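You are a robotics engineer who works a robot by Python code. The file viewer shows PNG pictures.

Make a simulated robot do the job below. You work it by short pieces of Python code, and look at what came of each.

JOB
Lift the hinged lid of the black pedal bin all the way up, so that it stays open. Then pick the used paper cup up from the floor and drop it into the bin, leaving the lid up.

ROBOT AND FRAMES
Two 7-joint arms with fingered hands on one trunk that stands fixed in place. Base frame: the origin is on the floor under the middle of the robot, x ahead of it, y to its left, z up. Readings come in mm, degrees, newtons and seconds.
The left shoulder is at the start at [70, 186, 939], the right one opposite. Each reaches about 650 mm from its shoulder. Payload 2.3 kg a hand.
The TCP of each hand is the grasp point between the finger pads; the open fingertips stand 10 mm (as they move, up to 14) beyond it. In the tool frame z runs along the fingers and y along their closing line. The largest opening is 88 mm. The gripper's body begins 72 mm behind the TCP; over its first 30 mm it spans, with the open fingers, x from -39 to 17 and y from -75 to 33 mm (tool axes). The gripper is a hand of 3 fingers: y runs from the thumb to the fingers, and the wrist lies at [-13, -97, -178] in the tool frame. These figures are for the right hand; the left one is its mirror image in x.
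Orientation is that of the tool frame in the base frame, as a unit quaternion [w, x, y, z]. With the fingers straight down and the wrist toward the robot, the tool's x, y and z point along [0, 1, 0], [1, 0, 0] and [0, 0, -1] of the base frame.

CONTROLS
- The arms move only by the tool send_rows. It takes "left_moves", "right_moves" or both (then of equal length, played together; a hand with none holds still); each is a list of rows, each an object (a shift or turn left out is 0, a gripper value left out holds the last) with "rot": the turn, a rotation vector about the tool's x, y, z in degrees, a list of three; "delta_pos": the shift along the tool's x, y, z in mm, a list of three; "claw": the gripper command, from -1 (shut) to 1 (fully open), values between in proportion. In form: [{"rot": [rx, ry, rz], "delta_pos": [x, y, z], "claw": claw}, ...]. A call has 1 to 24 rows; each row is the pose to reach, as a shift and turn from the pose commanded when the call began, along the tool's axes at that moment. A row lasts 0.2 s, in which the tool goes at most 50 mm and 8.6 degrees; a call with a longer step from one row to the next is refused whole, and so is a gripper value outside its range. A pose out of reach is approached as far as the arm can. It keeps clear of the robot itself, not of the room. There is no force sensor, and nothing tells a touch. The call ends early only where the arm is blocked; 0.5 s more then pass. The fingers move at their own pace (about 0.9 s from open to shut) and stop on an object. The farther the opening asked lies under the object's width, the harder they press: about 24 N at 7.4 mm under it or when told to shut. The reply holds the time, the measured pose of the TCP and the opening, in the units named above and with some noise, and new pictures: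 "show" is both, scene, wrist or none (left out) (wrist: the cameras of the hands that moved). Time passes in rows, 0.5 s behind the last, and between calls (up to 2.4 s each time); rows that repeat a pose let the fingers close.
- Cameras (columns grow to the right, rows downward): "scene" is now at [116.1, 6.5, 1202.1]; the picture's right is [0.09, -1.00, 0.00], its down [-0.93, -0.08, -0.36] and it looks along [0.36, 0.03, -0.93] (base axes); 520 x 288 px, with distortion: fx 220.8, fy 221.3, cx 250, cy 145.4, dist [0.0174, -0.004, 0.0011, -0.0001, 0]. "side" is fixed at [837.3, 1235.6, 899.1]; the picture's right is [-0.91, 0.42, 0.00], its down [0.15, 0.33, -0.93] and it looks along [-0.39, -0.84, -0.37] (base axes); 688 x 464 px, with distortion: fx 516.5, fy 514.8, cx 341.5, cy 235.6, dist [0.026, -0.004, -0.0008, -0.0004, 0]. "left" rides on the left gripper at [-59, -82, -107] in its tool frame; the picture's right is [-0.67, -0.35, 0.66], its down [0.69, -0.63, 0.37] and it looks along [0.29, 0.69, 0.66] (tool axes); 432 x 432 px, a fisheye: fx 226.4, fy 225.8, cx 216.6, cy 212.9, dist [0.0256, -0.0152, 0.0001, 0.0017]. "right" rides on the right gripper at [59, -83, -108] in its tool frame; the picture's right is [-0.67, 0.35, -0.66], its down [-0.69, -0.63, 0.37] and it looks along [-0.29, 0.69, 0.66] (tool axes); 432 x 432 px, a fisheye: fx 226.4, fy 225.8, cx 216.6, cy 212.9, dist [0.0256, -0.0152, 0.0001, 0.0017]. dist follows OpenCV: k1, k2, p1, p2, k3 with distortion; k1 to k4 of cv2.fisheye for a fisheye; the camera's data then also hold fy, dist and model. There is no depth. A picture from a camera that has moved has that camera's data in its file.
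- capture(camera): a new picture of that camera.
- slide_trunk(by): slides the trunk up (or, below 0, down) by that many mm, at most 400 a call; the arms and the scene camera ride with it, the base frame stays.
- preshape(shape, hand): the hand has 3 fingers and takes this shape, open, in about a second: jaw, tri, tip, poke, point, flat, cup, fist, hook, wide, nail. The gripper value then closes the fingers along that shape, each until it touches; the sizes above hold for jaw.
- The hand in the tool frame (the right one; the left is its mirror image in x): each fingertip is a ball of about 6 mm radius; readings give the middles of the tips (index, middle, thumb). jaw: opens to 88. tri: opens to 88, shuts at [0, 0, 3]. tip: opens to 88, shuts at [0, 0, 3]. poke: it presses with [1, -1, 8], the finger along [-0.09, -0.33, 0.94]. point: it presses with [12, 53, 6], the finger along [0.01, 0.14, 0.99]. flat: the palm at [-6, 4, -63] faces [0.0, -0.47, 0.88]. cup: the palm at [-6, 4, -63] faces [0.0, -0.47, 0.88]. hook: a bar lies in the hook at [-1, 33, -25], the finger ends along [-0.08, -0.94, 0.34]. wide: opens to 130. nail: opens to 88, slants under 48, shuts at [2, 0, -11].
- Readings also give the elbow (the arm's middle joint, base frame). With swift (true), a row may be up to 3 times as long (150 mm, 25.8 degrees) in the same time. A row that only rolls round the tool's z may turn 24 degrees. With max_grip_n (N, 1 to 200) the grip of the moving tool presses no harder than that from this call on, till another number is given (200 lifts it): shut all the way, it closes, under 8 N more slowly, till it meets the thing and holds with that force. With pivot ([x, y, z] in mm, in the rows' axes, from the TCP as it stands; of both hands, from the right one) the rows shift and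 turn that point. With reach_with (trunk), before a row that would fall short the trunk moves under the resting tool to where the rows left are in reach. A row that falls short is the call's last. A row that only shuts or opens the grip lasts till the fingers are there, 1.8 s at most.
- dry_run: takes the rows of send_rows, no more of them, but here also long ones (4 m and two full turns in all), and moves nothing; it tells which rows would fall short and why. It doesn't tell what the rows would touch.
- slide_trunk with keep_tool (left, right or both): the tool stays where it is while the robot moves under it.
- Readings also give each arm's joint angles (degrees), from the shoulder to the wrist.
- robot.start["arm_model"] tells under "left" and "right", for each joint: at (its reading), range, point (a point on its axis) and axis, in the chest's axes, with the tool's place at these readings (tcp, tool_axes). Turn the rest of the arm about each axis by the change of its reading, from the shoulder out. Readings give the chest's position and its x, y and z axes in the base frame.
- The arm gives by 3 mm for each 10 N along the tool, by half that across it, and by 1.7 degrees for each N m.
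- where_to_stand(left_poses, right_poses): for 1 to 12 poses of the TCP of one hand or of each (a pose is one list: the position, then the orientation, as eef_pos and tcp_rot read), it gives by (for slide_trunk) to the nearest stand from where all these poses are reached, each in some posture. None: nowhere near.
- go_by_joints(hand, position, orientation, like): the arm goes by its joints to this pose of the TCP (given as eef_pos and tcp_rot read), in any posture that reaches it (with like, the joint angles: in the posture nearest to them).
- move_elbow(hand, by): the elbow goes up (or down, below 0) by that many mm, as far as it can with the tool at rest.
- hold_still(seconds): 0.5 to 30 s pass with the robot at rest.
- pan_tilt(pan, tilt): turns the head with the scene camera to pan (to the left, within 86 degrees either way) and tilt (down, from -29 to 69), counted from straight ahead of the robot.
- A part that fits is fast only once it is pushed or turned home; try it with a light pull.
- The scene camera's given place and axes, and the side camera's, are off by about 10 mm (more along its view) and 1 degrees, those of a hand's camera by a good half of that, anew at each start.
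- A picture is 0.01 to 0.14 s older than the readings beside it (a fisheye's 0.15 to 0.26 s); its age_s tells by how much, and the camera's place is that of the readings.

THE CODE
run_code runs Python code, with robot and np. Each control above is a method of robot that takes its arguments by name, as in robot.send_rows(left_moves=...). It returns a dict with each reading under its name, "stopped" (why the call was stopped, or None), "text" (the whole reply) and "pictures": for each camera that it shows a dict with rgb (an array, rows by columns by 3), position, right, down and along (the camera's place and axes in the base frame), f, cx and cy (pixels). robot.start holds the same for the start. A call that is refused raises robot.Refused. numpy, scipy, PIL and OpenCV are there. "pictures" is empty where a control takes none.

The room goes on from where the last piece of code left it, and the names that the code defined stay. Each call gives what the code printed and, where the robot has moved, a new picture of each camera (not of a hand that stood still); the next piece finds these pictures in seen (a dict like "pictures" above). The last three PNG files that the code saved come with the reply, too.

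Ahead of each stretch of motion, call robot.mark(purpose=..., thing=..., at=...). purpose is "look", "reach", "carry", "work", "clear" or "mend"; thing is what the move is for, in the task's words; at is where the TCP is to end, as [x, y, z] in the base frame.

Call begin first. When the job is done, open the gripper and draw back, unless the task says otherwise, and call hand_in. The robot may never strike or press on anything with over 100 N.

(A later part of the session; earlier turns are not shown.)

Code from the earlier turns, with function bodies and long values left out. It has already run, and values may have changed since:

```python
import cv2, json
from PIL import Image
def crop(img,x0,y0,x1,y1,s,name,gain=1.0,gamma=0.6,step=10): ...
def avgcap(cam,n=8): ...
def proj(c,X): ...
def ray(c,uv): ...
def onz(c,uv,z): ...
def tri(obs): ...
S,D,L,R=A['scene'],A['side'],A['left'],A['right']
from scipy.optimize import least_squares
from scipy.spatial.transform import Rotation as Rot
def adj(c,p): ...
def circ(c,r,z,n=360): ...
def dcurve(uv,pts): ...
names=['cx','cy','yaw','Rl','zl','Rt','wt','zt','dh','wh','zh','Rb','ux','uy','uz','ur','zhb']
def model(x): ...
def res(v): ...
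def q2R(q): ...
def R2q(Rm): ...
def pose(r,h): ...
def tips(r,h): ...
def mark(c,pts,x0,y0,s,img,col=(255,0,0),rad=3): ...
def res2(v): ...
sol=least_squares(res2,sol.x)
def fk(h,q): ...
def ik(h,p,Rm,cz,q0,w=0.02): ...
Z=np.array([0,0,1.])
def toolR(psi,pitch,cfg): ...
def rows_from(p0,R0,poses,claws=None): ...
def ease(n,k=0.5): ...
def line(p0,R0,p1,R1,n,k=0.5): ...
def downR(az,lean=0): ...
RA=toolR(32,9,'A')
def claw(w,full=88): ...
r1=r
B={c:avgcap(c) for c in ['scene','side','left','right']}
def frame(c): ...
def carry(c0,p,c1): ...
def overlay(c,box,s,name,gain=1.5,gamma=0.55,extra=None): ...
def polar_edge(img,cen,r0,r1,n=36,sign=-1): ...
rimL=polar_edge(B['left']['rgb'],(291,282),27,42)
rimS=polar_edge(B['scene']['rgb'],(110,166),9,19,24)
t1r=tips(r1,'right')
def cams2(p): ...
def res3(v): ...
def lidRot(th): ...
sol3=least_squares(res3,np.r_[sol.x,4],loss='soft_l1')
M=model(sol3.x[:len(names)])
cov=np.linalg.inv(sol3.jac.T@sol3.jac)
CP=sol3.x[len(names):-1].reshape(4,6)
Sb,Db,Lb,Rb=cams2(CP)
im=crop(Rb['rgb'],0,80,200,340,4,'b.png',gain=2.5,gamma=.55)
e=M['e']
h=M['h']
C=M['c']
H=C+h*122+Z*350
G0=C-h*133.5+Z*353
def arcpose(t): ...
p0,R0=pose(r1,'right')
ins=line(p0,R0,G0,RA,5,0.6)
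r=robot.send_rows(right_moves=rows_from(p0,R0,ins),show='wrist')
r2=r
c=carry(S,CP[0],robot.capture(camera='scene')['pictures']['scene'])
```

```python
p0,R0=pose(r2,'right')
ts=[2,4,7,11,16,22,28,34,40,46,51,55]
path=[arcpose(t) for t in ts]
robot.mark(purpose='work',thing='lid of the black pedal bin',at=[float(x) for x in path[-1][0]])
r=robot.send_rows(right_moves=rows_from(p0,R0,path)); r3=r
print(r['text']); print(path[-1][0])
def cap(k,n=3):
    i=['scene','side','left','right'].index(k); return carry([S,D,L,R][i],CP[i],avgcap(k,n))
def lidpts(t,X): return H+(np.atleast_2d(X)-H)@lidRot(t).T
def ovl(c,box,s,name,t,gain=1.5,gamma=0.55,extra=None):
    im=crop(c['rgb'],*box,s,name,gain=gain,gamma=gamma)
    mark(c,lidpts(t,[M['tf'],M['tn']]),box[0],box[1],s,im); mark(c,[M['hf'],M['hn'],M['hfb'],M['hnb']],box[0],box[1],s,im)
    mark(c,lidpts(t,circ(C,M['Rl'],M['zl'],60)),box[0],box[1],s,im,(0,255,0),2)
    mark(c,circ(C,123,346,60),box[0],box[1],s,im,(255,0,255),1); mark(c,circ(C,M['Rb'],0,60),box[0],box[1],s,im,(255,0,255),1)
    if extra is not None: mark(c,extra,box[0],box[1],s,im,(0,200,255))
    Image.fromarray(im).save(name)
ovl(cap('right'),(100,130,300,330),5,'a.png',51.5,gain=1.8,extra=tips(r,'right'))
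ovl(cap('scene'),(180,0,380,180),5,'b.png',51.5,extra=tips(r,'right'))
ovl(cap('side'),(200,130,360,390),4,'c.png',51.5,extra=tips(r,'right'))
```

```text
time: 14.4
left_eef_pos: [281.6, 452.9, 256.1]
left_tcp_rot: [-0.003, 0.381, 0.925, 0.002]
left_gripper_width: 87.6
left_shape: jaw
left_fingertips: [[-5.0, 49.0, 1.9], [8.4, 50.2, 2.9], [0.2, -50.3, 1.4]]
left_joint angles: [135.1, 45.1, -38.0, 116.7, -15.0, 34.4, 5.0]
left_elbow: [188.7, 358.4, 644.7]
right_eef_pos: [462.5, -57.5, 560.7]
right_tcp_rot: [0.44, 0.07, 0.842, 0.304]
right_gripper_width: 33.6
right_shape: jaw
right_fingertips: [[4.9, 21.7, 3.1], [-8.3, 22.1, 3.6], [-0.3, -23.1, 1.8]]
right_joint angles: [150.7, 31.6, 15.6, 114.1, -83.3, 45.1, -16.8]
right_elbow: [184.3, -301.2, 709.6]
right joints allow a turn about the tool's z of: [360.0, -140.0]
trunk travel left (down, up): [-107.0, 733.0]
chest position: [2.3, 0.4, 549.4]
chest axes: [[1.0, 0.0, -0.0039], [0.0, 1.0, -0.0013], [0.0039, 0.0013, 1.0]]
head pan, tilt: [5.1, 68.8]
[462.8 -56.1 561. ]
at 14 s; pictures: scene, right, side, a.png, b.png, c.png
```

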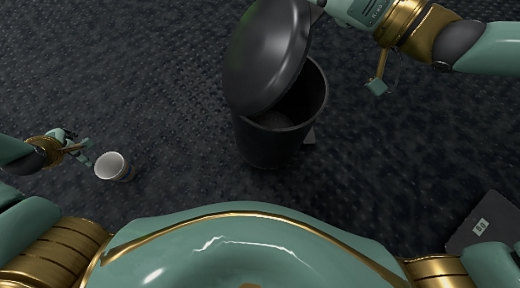

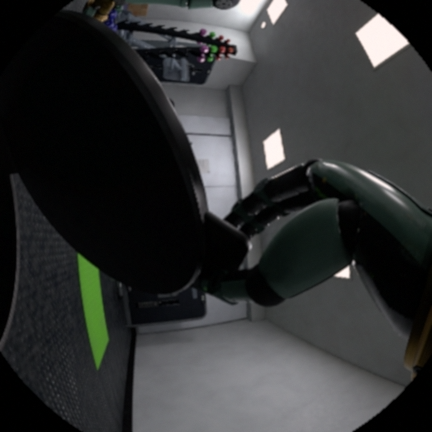

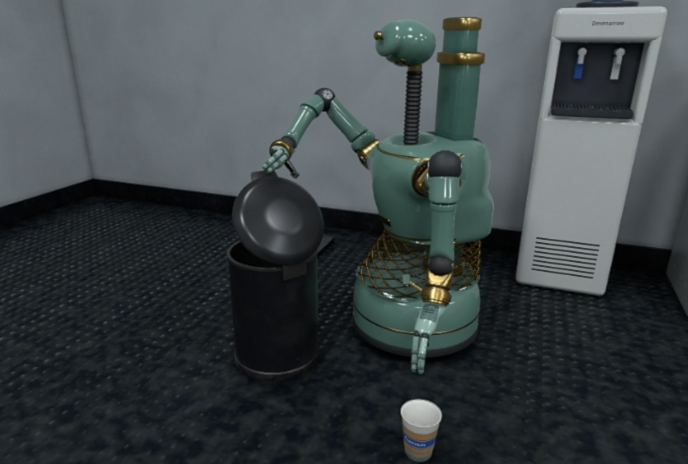

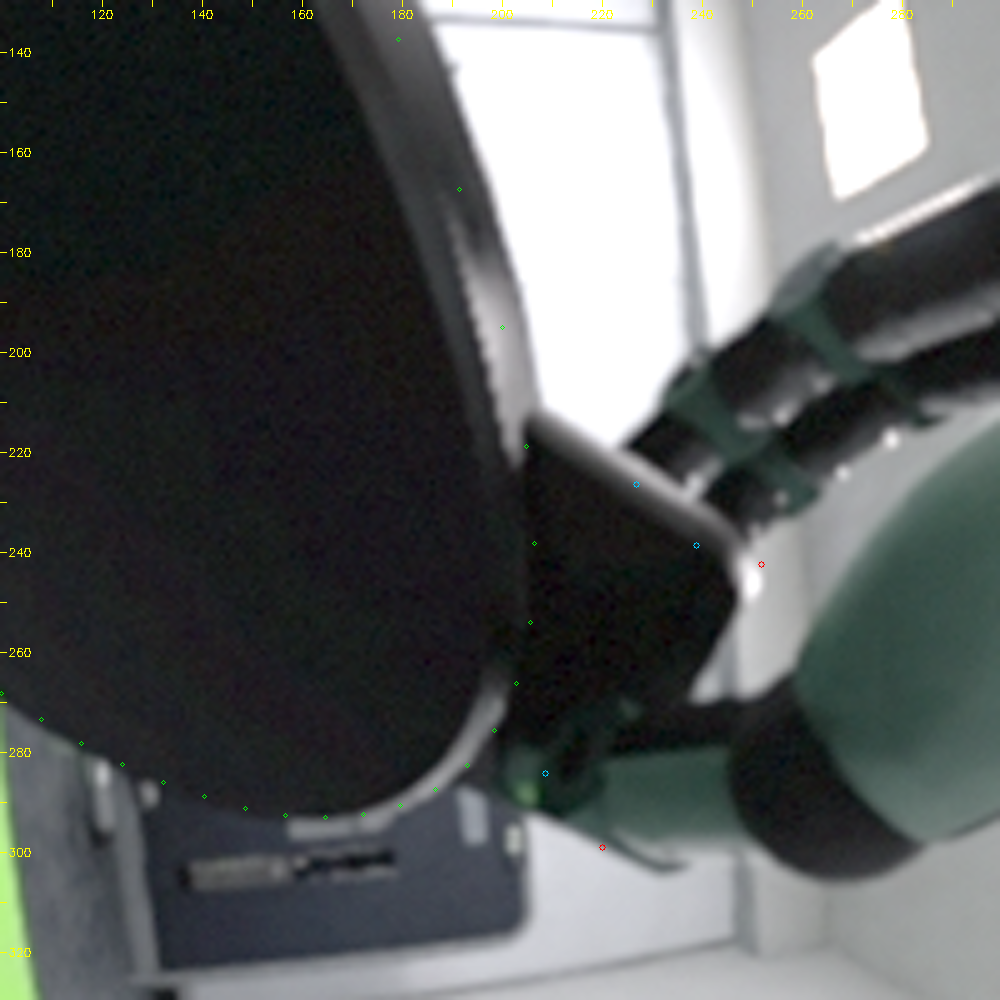

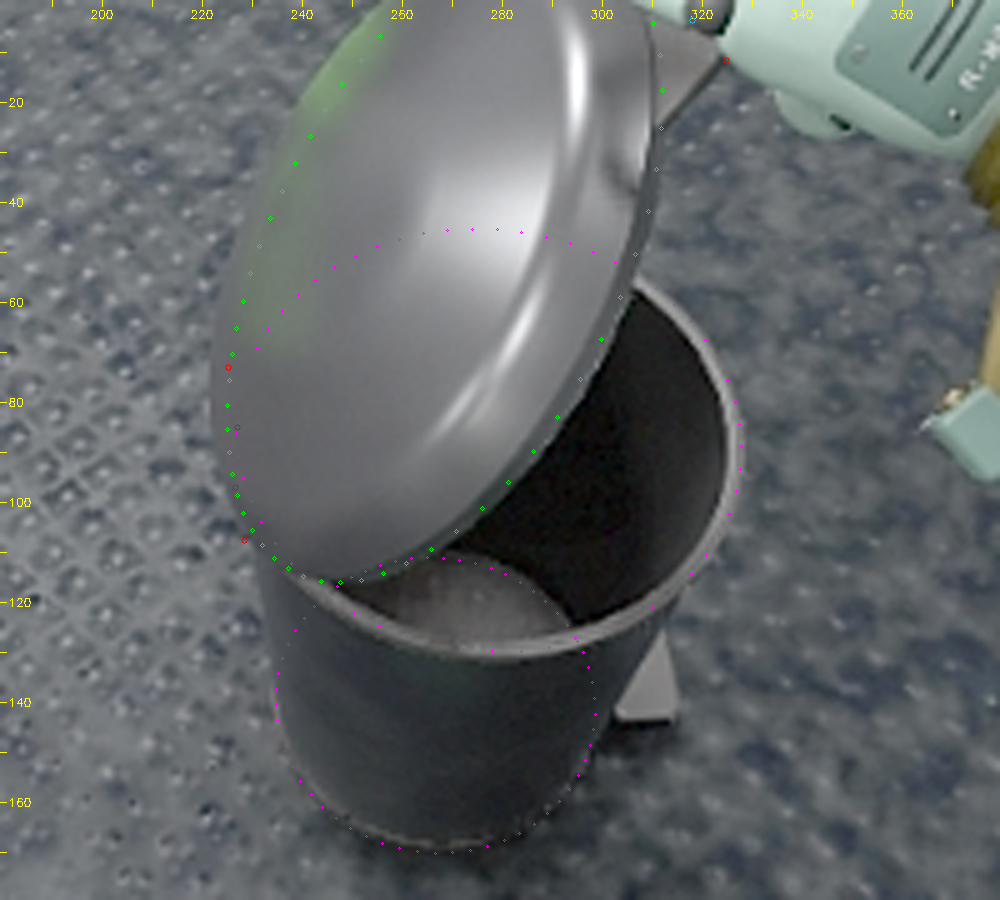

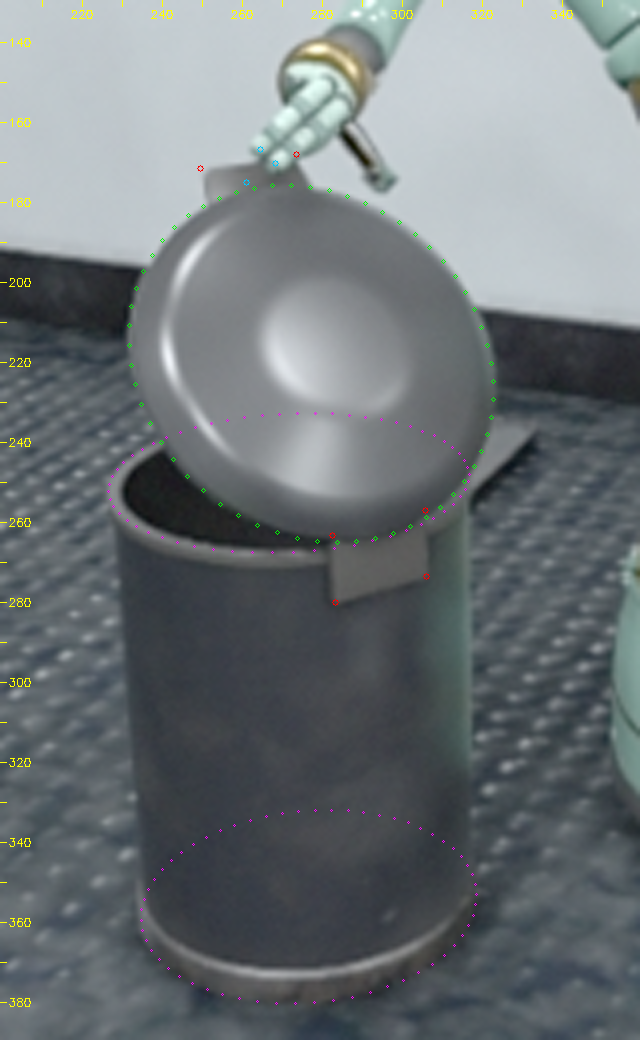

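```python
p0,R0=pose(r3,'right')
d=robot.dry_run(right_moves=rows_from(p0,R0,[arcpose(t) for t in range(60,116,5)])); print(d['text'])
ts=[59,65,71,77,82,86,89,91,92]
path=[arcpose(t) for t in ts]
robot.mark(purpose='work',thing='lid of the black pedal bin',at=[float(x) for x in path[-1][0]])
r=robot.send_rows(right_moves=rows_from(p0,R0,path)); r4=r
print(r['text']); print(path[-1][0])
ovl(cap('right'),(100,130,300,330),5,'a.png',88.5,gain=1.8,extra=tips(r,'right'))
ovl(cap('scene'),(130,0,350,180),5,'b.png',88.5,extra=tips(r,'right'))
ovl(cap('side'),(200,110,380,390),4,'c.png',88.5,extra=tips(r,'right'))
```

```text
right hand would fall short: row 10, 11, 12 (row 10: the arm would meet the robot's body; short by 11.0 mm and 2.0 degrees; another posture of the arm reaches the last pose; with reach_with the robot looks for a place from which the rows are in reach)
right fingertips at the last pose, as now bent (base frame): [[413.0, 214.0, 567.0], [421.0, 220.0, 578.0], [426.0, 175.0, 588.0]]
time: 16.6
left_eef_pos: [281.7, 453.0, 256.1]
left_tcp_rot: [-0.002, 0.382, 0.924, 0.001]
left_gripper_width: 87.6
left_shape: jaw
left_fingertips: [[-5.0, 49.0, 1.9], [8.4, 50.2, 2.9], [0.2, -50.3, 1.4]]
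left_joint angles: [135.0, 44.8, -38.0, 116.9, -14.8, 34.6, 4.9]
left_elbow: [191.4, 356.3, 643.8]
right_eef_pos: [435.0, 99.5, 606.1]
right_tcp_rot: [0.48, -0.103, 0.869, 0.065]
right_gripper_width: 33.4
right_shape: jaw
right_fingertips: [[4.9, 21.7, 3.1], [-8.3, 22.1, 3.6], [-0.3, -23.1, 1.8]]
right_joint angles: [166.6, -8.2, 30.8, 94.9, -103.9, 22.6, 25.9]
right_elbow: [139.1, -140.9, 763.7]
right joints allow a turn about the tool's z of: [0.0, -20.0]
trunk travel left (down, up): [-107.0, 733.0]
chest position: [1.7, 0.4, 549.8]
chest axes: [[1.0, 0.0, -0.0034], [0.0, 1.0, -0.0031], [0.0034, 0.0031, 1.0]]
head pan, tilt: [5.1, 68.8]
[436.4  97.6 605.2]
at 17 s; pictures: scene, right, side, a.png, b.png, c.png
```

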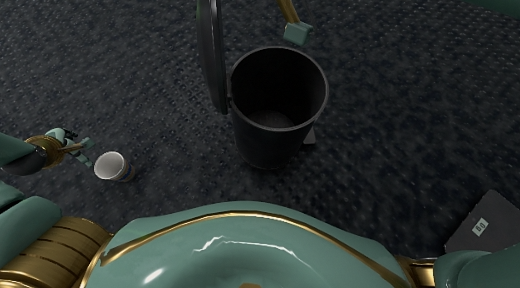

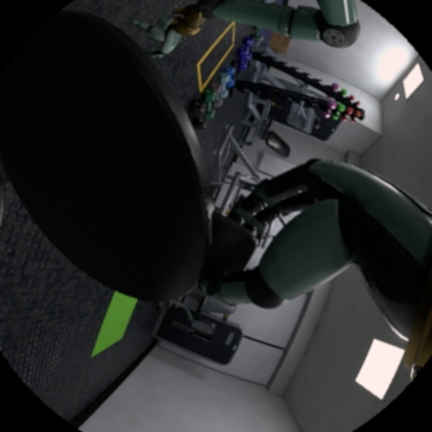

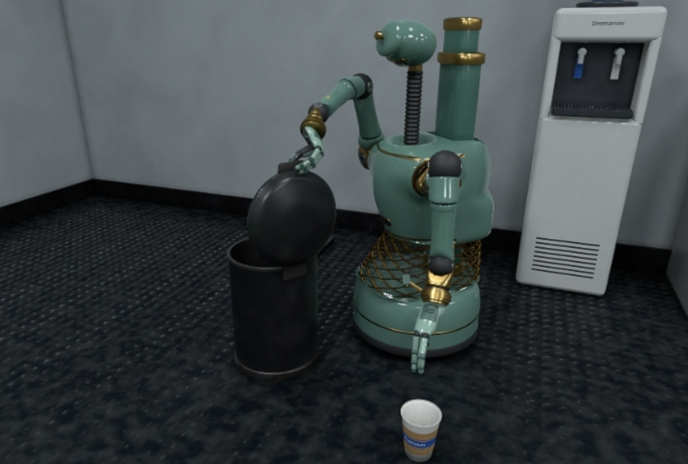

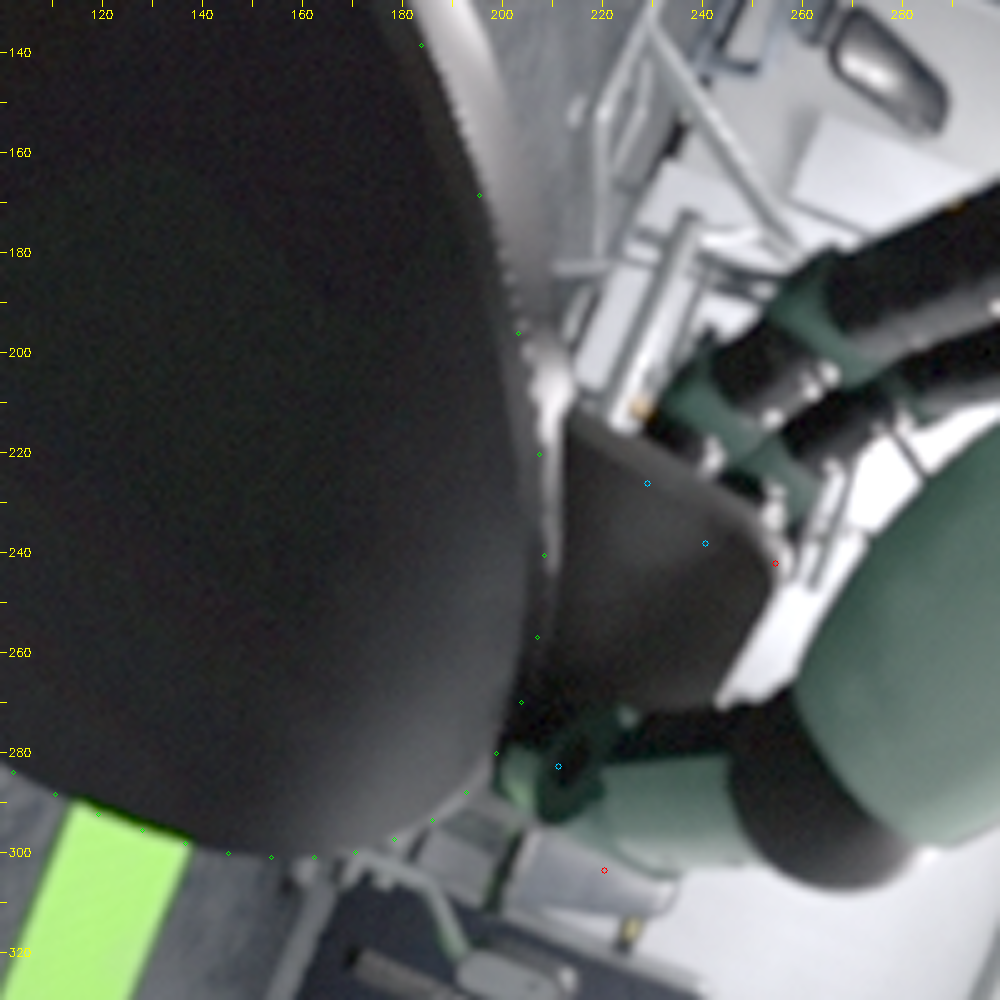

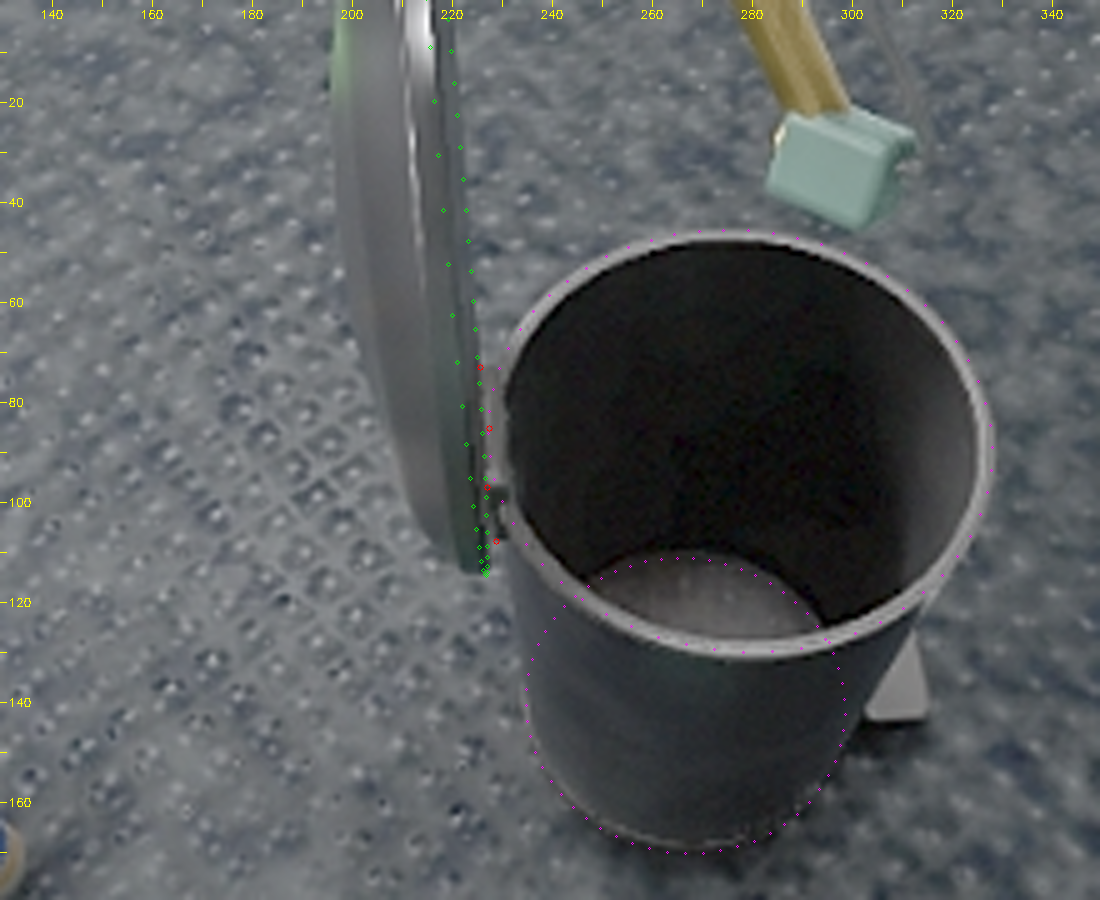

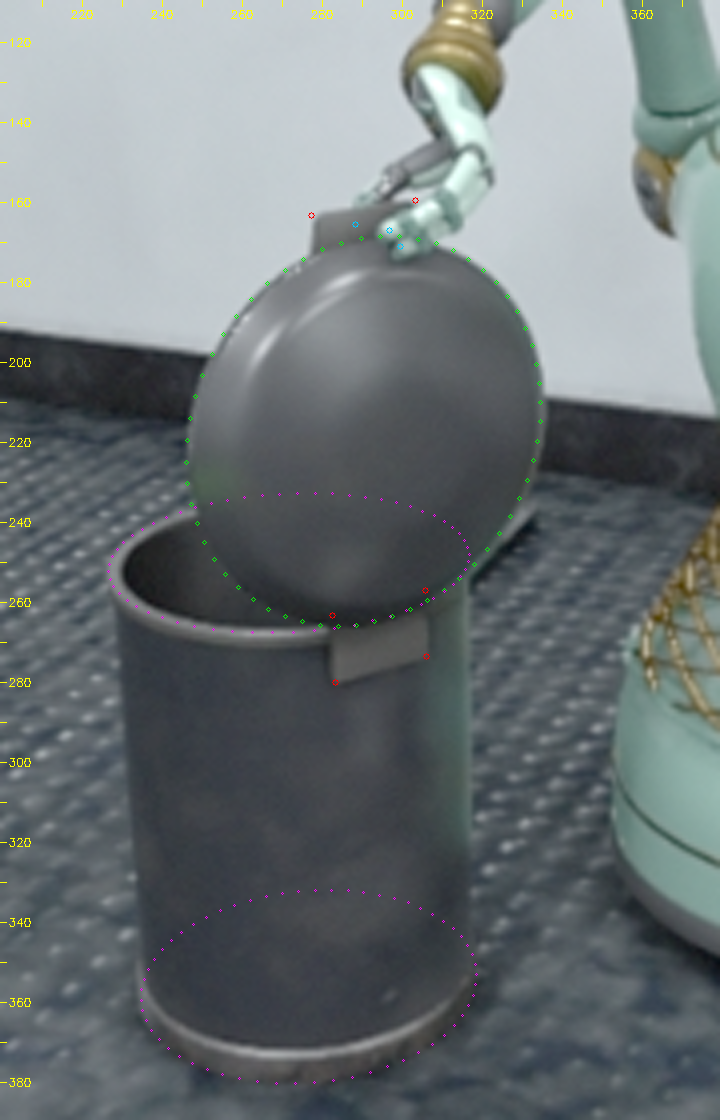

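```python
p0,R0=pose(r4,'right')
def arc2(t,psi1,pit1):
    u=np.clip((t-92)/14,0,1); pit=-5+(pit1+5)*u; psi=32+(psi1-32)*u
    return H+lidRot(t)@(G0-H), lidRot(t)@toolR(psi,pit,'A')
for psi1,pit1 in [(32,-18),(32,-26),(40,-18),(40,-26),(46,-26)]:
    d=robot.dry_run(right_moves=rows_from(p0,R0,[arc2(t,psi1,pit1) for t in range(94,121,2)])); print(psi1,pit1,d['text'][:230])
ref={'scene':cap('scene',6),'side':cap('side',6),'right':cap('right',6)}
```

```text
32 -18 right hand would fall short: row 10, 11, 12, 13, 14 (row 10: the arm would meet the robot's body; short by 9.0 mm and 2.0 degrees; the last pose is in reach with the trunk moved by 50.0 mm; with reach_with the robot looks for a pl
32 -26 right hand would fall short: row 11, 12, 13, 14 (row 11: the arm would meet the robot's body; short by 9.0 mm and 2.0 degrees; another posture of the arm reaches the last pose; with reach_with the robot looks for a place from whic
40 -18 right hand would fall short: row 9, 10, 11, 12, 13, 14 (row 9: the arm would meet the robot's body; short by 9.0 mm and 2.0 degrees; the last pose is in reach with the trunk moved by 100.0 mm; with reach_with the robot looks for a
40 -26 right hand would fall short: row 10, 11, 12, 13, 14 (row 10: the arm would meet the robot's body; short by 8.0 mm and 2.0 degrees; the last pose is in reach with the trunk moved by 100.0 mm; with reach_with the robot looks for a p
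46 -26 right hand would fall short: row 9, 10, 11, 12, 13, 14 (row 9: the arm would meet the robot's body; short by 9.0 mm and 2.0 degrees; the last pose is in reach with the trunk moved by 100.0 mm; with reach_with the robot looks for a
at 17 s; pictures: scene, side
```

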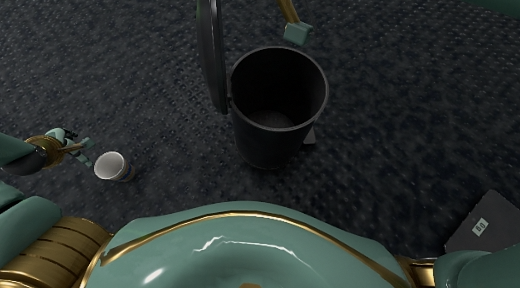

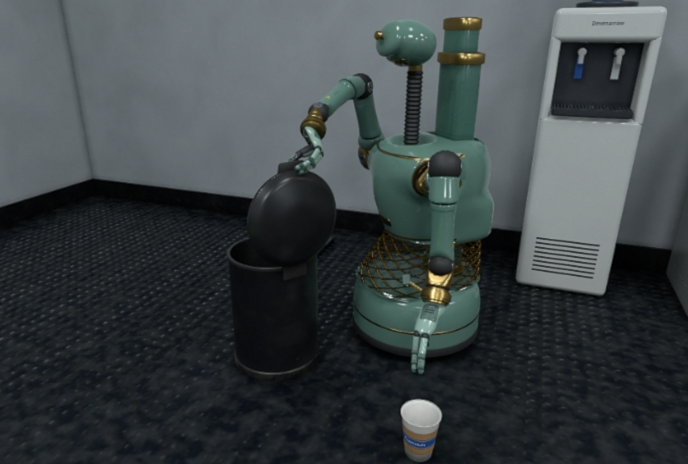

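```python
def arc3(t): return arc2(t,30,-20)
path=[arc3(t) for t in [93.5,95.5,97.5,99]]
robot.mark(purpose='work',thing='lid of the black pedal bin',at=[float(x) for x in path[-1][0]])
r=robot.send_rows(right_moves=rows_from(p0,R0,path)); r5=r
print(r['text']); print(path[-1][0])
def lidangle(X):
    d=np.atleast_2d(X)-H; return np.degrees(np.arctan2(d@Z,-(d@h))), np.hypot(d@Z,d@h)-122
print(lidangle(tips(r,'right')))
ovl(cap('right'),(100,130,300,330),5,'a.png',96,gain=1.8,extra=tips(r,'right'))
ovl(cap('scene'),(130,0,350,180),5,'b.png',96,extra=tips(r,'right'))
ovl(cap('side'),(200,110,380,390),4,'c.png',96,extra=tips(r,'right'))
```

```text
time: 17.8
left_eef_pos: [281.7, 452.8, 256.2]
left_tcp_rot: [-0.002, 0.382, 0.924, 0.001]
left_gripper_width: 87.6
left_shape: jaw
left_fingertips: [[-5.0, 49.0, 1.9], [8.4, 50.2, 2.9], [0.2, -50.3, 1.4]]
left_joint angles: [135.0, 44.9, -38.0, 116.8, -14.8, 34.6, 4.9]
left_elbow: [191.4, 356.3, 643.8]
right_eef_pos: [430.9, 127.4, 601.7]
right_tcp_rot: [0.479, -0.168, 0.859, 0.066]
right_gripper_width: 34.2
right_shape: jaw
right_fingertips: [[4.9, 21.7, 3.1], [-8.3, 22.1, 3.6], [-0.1, -23.7, 2.2]]
right_joint angles: [161.9, -10.3, 33.8, 87.3, -116.7, 25.1, 33.4]
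right_elbow: [155.5, -132.0, 753.3]
right joints allow a turn about the tool's z of: [10.0, -10.0]
trunk travel left (down, up): [-107.0, 733.0]
chest position: [1.7, 0.1, 549.9]
chest axes: [[1.0, -0.0003, -0.0032], [0.0002, 1.0, -0.0026], [0.0032, 0.0026, 1.0]]
head pan, tilt: [5.1, 68.8]
[431.1 128.2 601.9]
(array([104.5, 104.4,  94.4]), array([130.9, 142. , 130.5]))
at 18 s; pictures: scene, right, side, a.png, b.png, c.png
```

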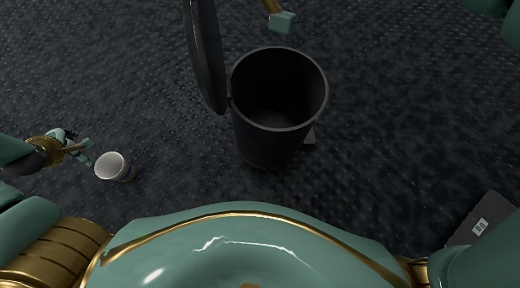

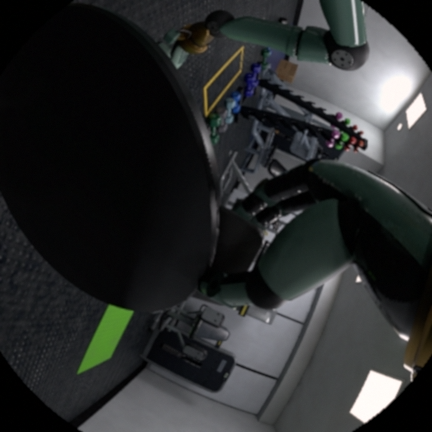

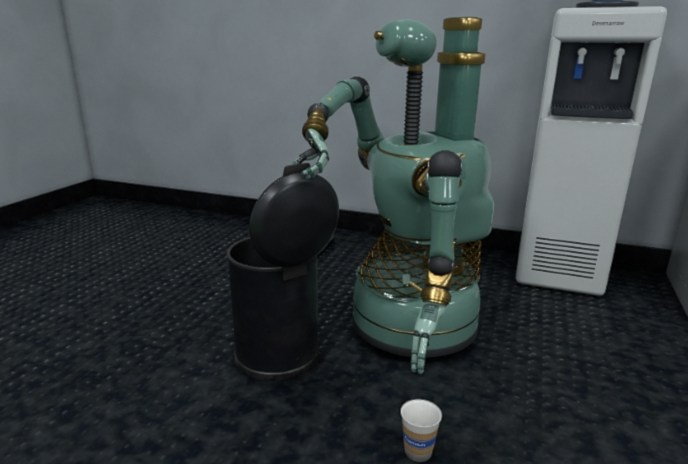

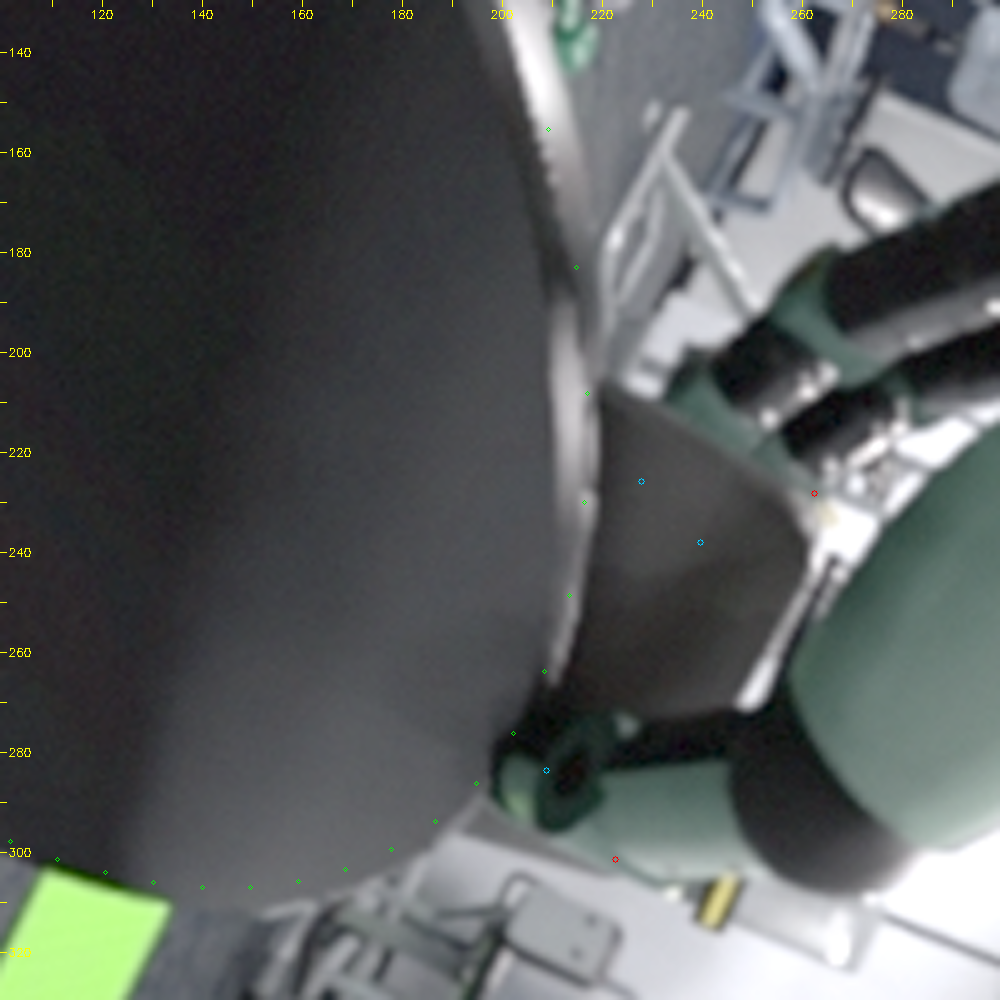

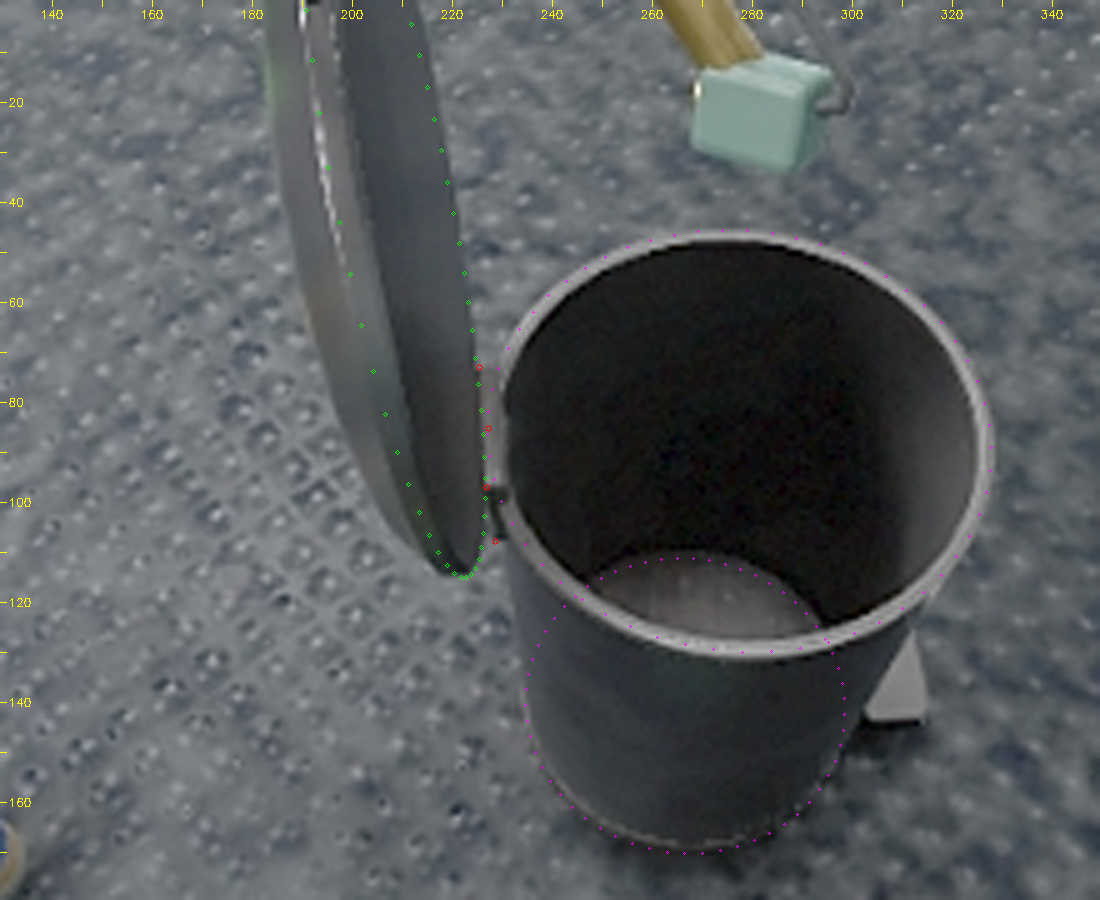

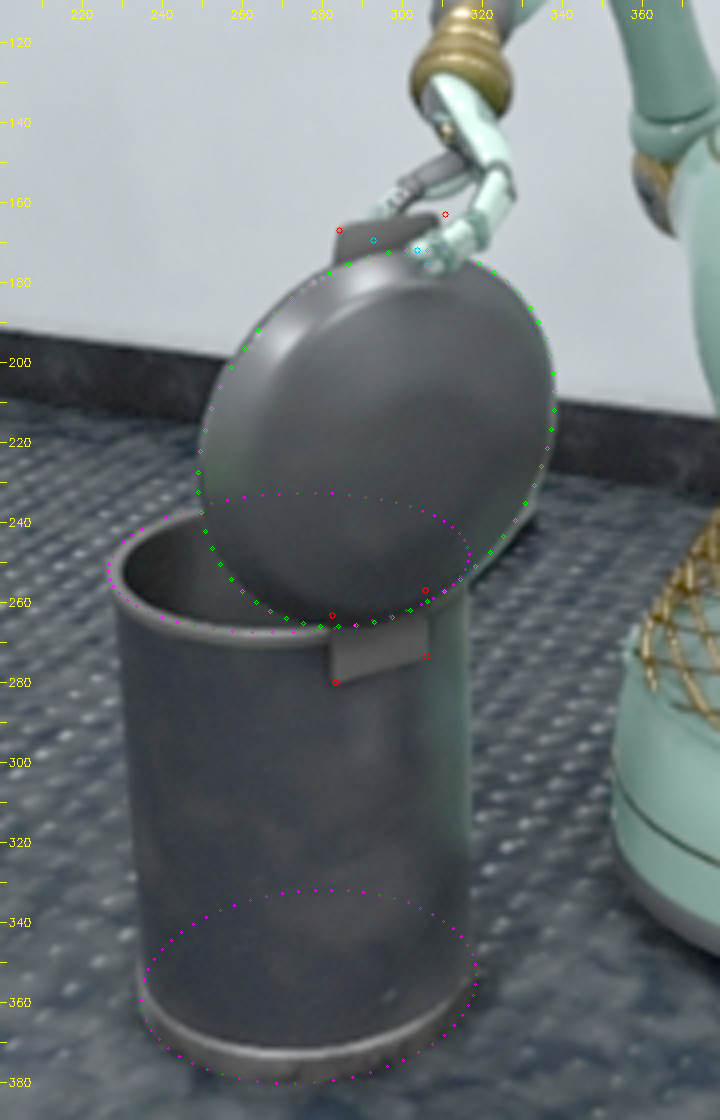

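```python
def shift(a,b,box):
    x0,y0,x1,y1=box
    A_=cv2.GaussianBlur(a.mean(2).astype(np.float32),(0,0),0.8); B_=cv2.GaussianBlur(b.mean(2).astype(np.float32),(0,0),0.8)
    W=np.array([[1,0,x0],[0,1,y0]],np.float32)
    cc,W=cv2.findTransformECC(A_[y0:y1,x0:x1].copy(),B_,W,cv2.MOTION_TRANSLATION,(3,100,1e-6),None,1)
    return np.array([W[0,2]-x0,W[1,2]-y0])
def bincheck():
    s=cap('scene',5); d=cap('side',5)
    f=shift(ref['scene']['rgb'],s['rgb'],(335,110,400,180))
    print('scene floor',np.round(f,2).tolist(),'rim',np.round(shift(ref['scene']['rgb'],s['rgb'],(292,62,332,128))-f,2).tolist(),
      'side rim',np.round(shift(ref['side']['rgb'],d['rgb'],(222,243,246,275)),2).tolist(),'side hinge',np.round(shift(ref['side']['rgb'],d['rgb'],(275,270,312,286)),2).tolist(),'side base',np.round(shift(ref['side']['rgb'],d['rgb'],(230,350,320,384)),2).tolist())
    return s,d
s,d=bincheck()
# lid edge position along a row of the scene picture -> angle
def lidfit(s):
    from scipy.ndimage import gaussian_filter1d
    g=s['rgb'].mean(2); print(np.round(g[20,165:230]).astype(int).tolist())
    for t in [93,96,99,102,105,108,111]:
        uv=proj(s,lidpts(t,circ(C,125.5,347.5,720))); k=np.where(np.abs(uv[:,1]-20)<0.6)[0]; print(t,np.round([uv[k,0].min(),uv[k,0].max()],1))
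lidfit(s)
```

```text
scene floor [-0.05000000074505806, -0.009999999776482582] rim [-0.10000000149011612, 0.019999999552965164] side rim [0.019999999552965164, 0.0] side hinge [0.09000000357627869, 0.10000000149011612] side base [0.009999999776482582, 0.0]
[38, 44, 46, 38, 36, 38, 41, 39, 38, 34, 28, 28, 29, 32, 34, 34, 34, 34, 44, 46, 37, 35, 36, 35, 34, 33, 31, 45, 54, 32, 32, 32, 30, 24, 19, 15, 16, 17, 17, 18, 17, 18, 18, 20, 21, 21, 22, 22, 22, 23, 23, 23, 27, 40, 41, 41, 36, 33, 34, 38, 40, 39, 40, 42, 44]
93 [206.9 220.4]
96 [197.7 218.5]
99 [188.7 216.5]
102 [179.5 214.6]
105 [170.8 212.6]
108 [162.1 210.5]
111 [153.8 208.2]
at 18 s; pictures: none, as the robot has not moved
```

```python
p0,R0=pose(r5,'right')
path=[arc3(t) for t in [100.5,102.3,104]]
robot.mark(purpose='work',thing='lid of the black pedal bin',at=[float(x) for x in path[-1][0]])
r=robot.send_rows(right_moves=rows_from(p0,R0,path)); r6=r
print(r['text']); print(path[-1][0]); print(lidangle(tips(r,'right')))
s,d=bincheck(); lidfit(s)
ovl(cap('right'),(100,130,300,330),4,'a.png',100.5,gain=1.8,extra=tips(r,'right'))
ovl(s,(130,0,350,180),4,'b.png',100.5,extra=tips(r,'right'))
ovl(d,(200,110,380,390),3,'c.png',100.5,extra=tips(r,'right'))
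```

```text
time: 18.9
left_eef_pos: [281.8, 453.1, 255.9]
left_tcp_rot: [-0.002, 0.381, 0.925, 0.001]
left_gripper_width: 87.6
left_shape: jaw
left_fingertips: [[-5.0, 49.0, 1.9], [8.4, 50.2, 2.9], [0.2, -50.3, 1.4]]
left_joint angles: [134.8, 45.1, -37.8, 116.5, -14.8, 34.4, 4.9]
left_elbow: [192.0, 358.2, 642.4]
right_eef_pos: [427.9, 148.2, 598.7]
right_tcp_rot: [0.478, -0.205, 0.851, 0.07]
right_gripper_width: 33.3
right_shape: jaw
right_fingertips: [[4.9, 21.7, 3.1], [-8.3, 22.1, 3.6], [-2.5, -25.0, 2.6]]
right_joint angles: [158.4, -12.6, 35.8, 81.0, -124.5, 27.3, 38.5]
right_elbow: [172.1, -123.5, 746.5]
right joints allow a turn about the tool's z of: [140.0, -10.0]
trunk travel left (down, up): [-107.0, 733.0]
chest position: [1.0, 0.1, 549.6]
chest axes: [[1.0, -0.0003, -0.003], [0.0002, 1.0, -0.0015], [0.003, 0.0015, 1.0]]
head pan, tilt: [5.1, 68.8]
[427.4 149.6 597.2]
(array([109.1, 109. ,  99.1]), array([133.4, 144.6, 132.5]))
scene floor [-0.05000000074505806, -0.05000000074505806] rim [-3.7699999809265137, 0.3100000023841858] side rim [2.690000057220459, -0.25] side hinge [1.600000023841858, 1.909999966621399] side base [2.2200000286102295, -0.4300000071525574]
[37, 41, 44, 39, 41, 36, 36, 36, 34, 32, 34, 76, 58, 51, 47, 43, 47, 18, 14, 10, 10, 10, 10, 11, 11, 11, 11, 11, 12, 12, 13, 14, 15, 15, 16, 15, 16, 16, 16, 16, 17, 17, 17, 17, 17, 17, 17, 15, 27, 42, 43, 43, 42, 42, 40, 40, 35, 31, 34, 38, 40, 39, 38, 42, 45]
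93 [206.4 220.3]
96 [197.3 218.4]
99 [188.1 216.3]
102 [179.1 214.3]
105 [170.3 212.2]
108 [161.7 210.1]
111 [153.4 208. ]
at 19 s; pictures: scene, right, side, a.png, b.png, c.png
```

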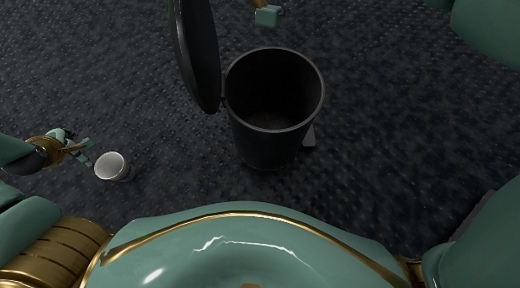

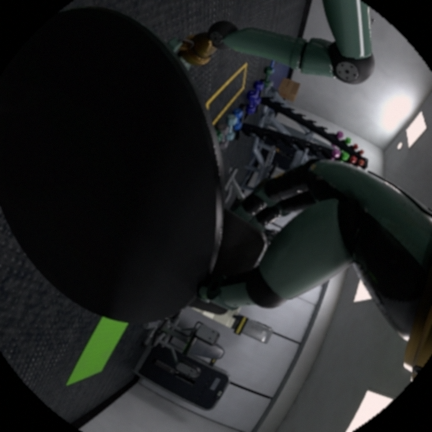

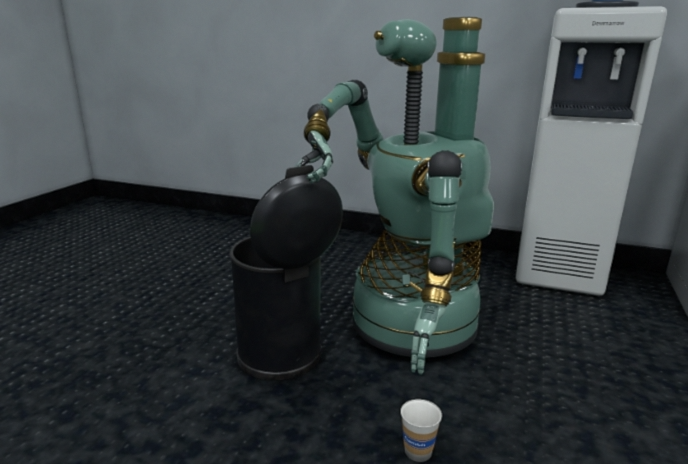

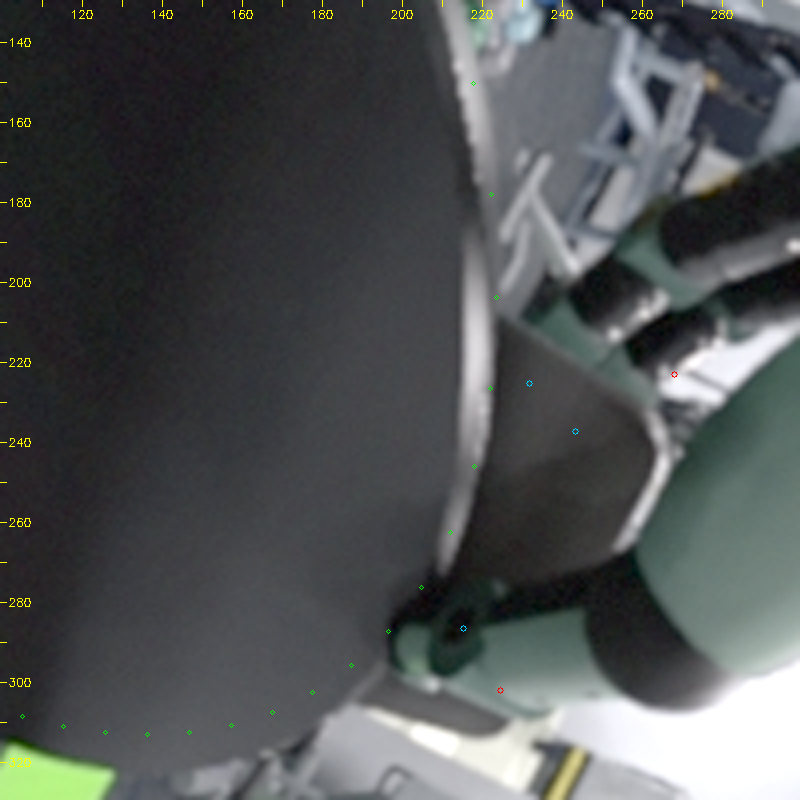

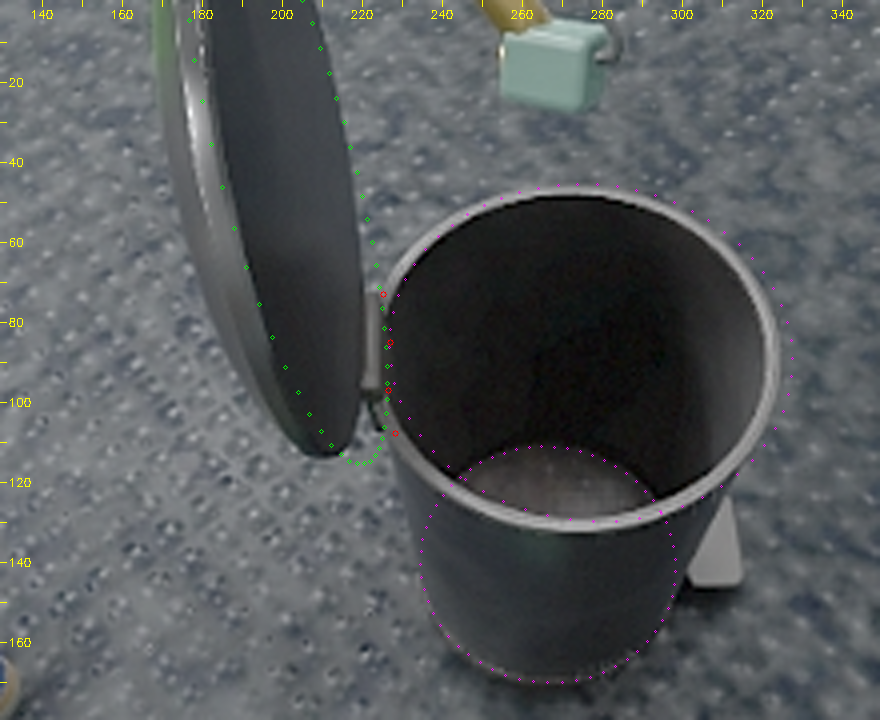

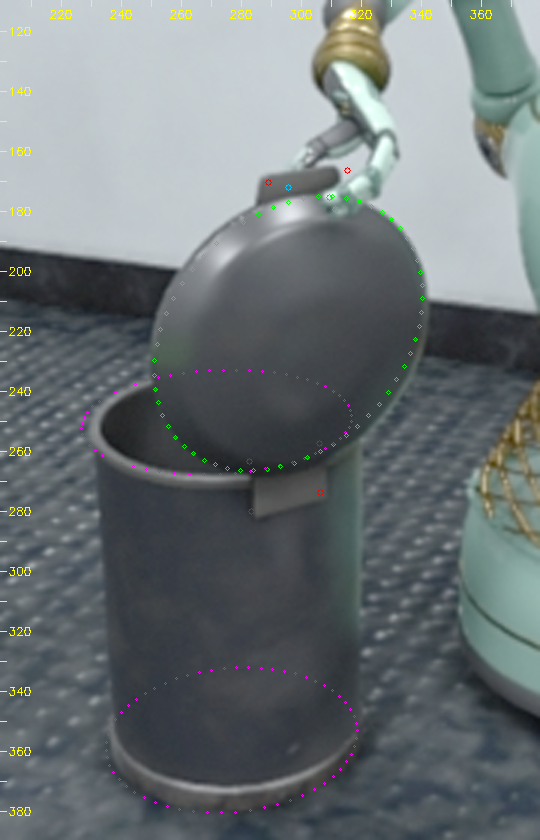

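```python
s=cap('scene',6); d=cap('side',6); c=cap('right',4)
crop(s['rgb'],160,0,335,180,6,'a.png',gain=1.5,gamma=.55)
crop(d['rgb'],220,155,355,385,5,'b.png',gain=1.5,gamma=.55)
from scipy.ndimage import map_coordinates, gaussian_filter
def edgefit(cam,uv,sign,w=3.0):
    g=gaussian_filter(np.sqrt(cam['rgb'].mean(2)),0.6); cen=uv.mean(0); out=[]
    t=np.gradient(uv,axis=0); nrm=np.stack([t[:,1],-t[:,0]],1); nrm/=np.linalg.norm(nrm,axis=1)[:,None]; nrm*=np.sign(((uv-cen)*nrm).sum(1))[:,None]
    for p,n_ in zip(uv,nrm):
        rr=np.arange(-w,w,.1); v=map_coordinates(g,[p[1]+rr*n_[1],p[0]+rr*n_[0]],order=3); i=np.argmax(sign*np.gradient(v)); out.append(p+rr[i]*n_)
    return np.array(out)
for nm,cam,cen in [('ref',ref['scene'],0),('now',s,-4.5)]:
    uv=proj(cam,circ(C,116,346,41))[:-1]+[cen,0]; pts=edgefit(cam,uv,1,3.5)
    f=least_squares(lambda v:dcurve(proj(cam,circ(v[:2],v[2],346)),pts),[C[0],C[1],116],loss='soft_l1',f_scale=.3); print(nm,f.x,np.abs(f.fun).mean())
```

```text
ref [458.3 -34.2 116.5] 0.17317817723112192
now [454.6 -23.4 117.7] 0.36091040406242275
at 19 s; pictures: a.png, b.png
```

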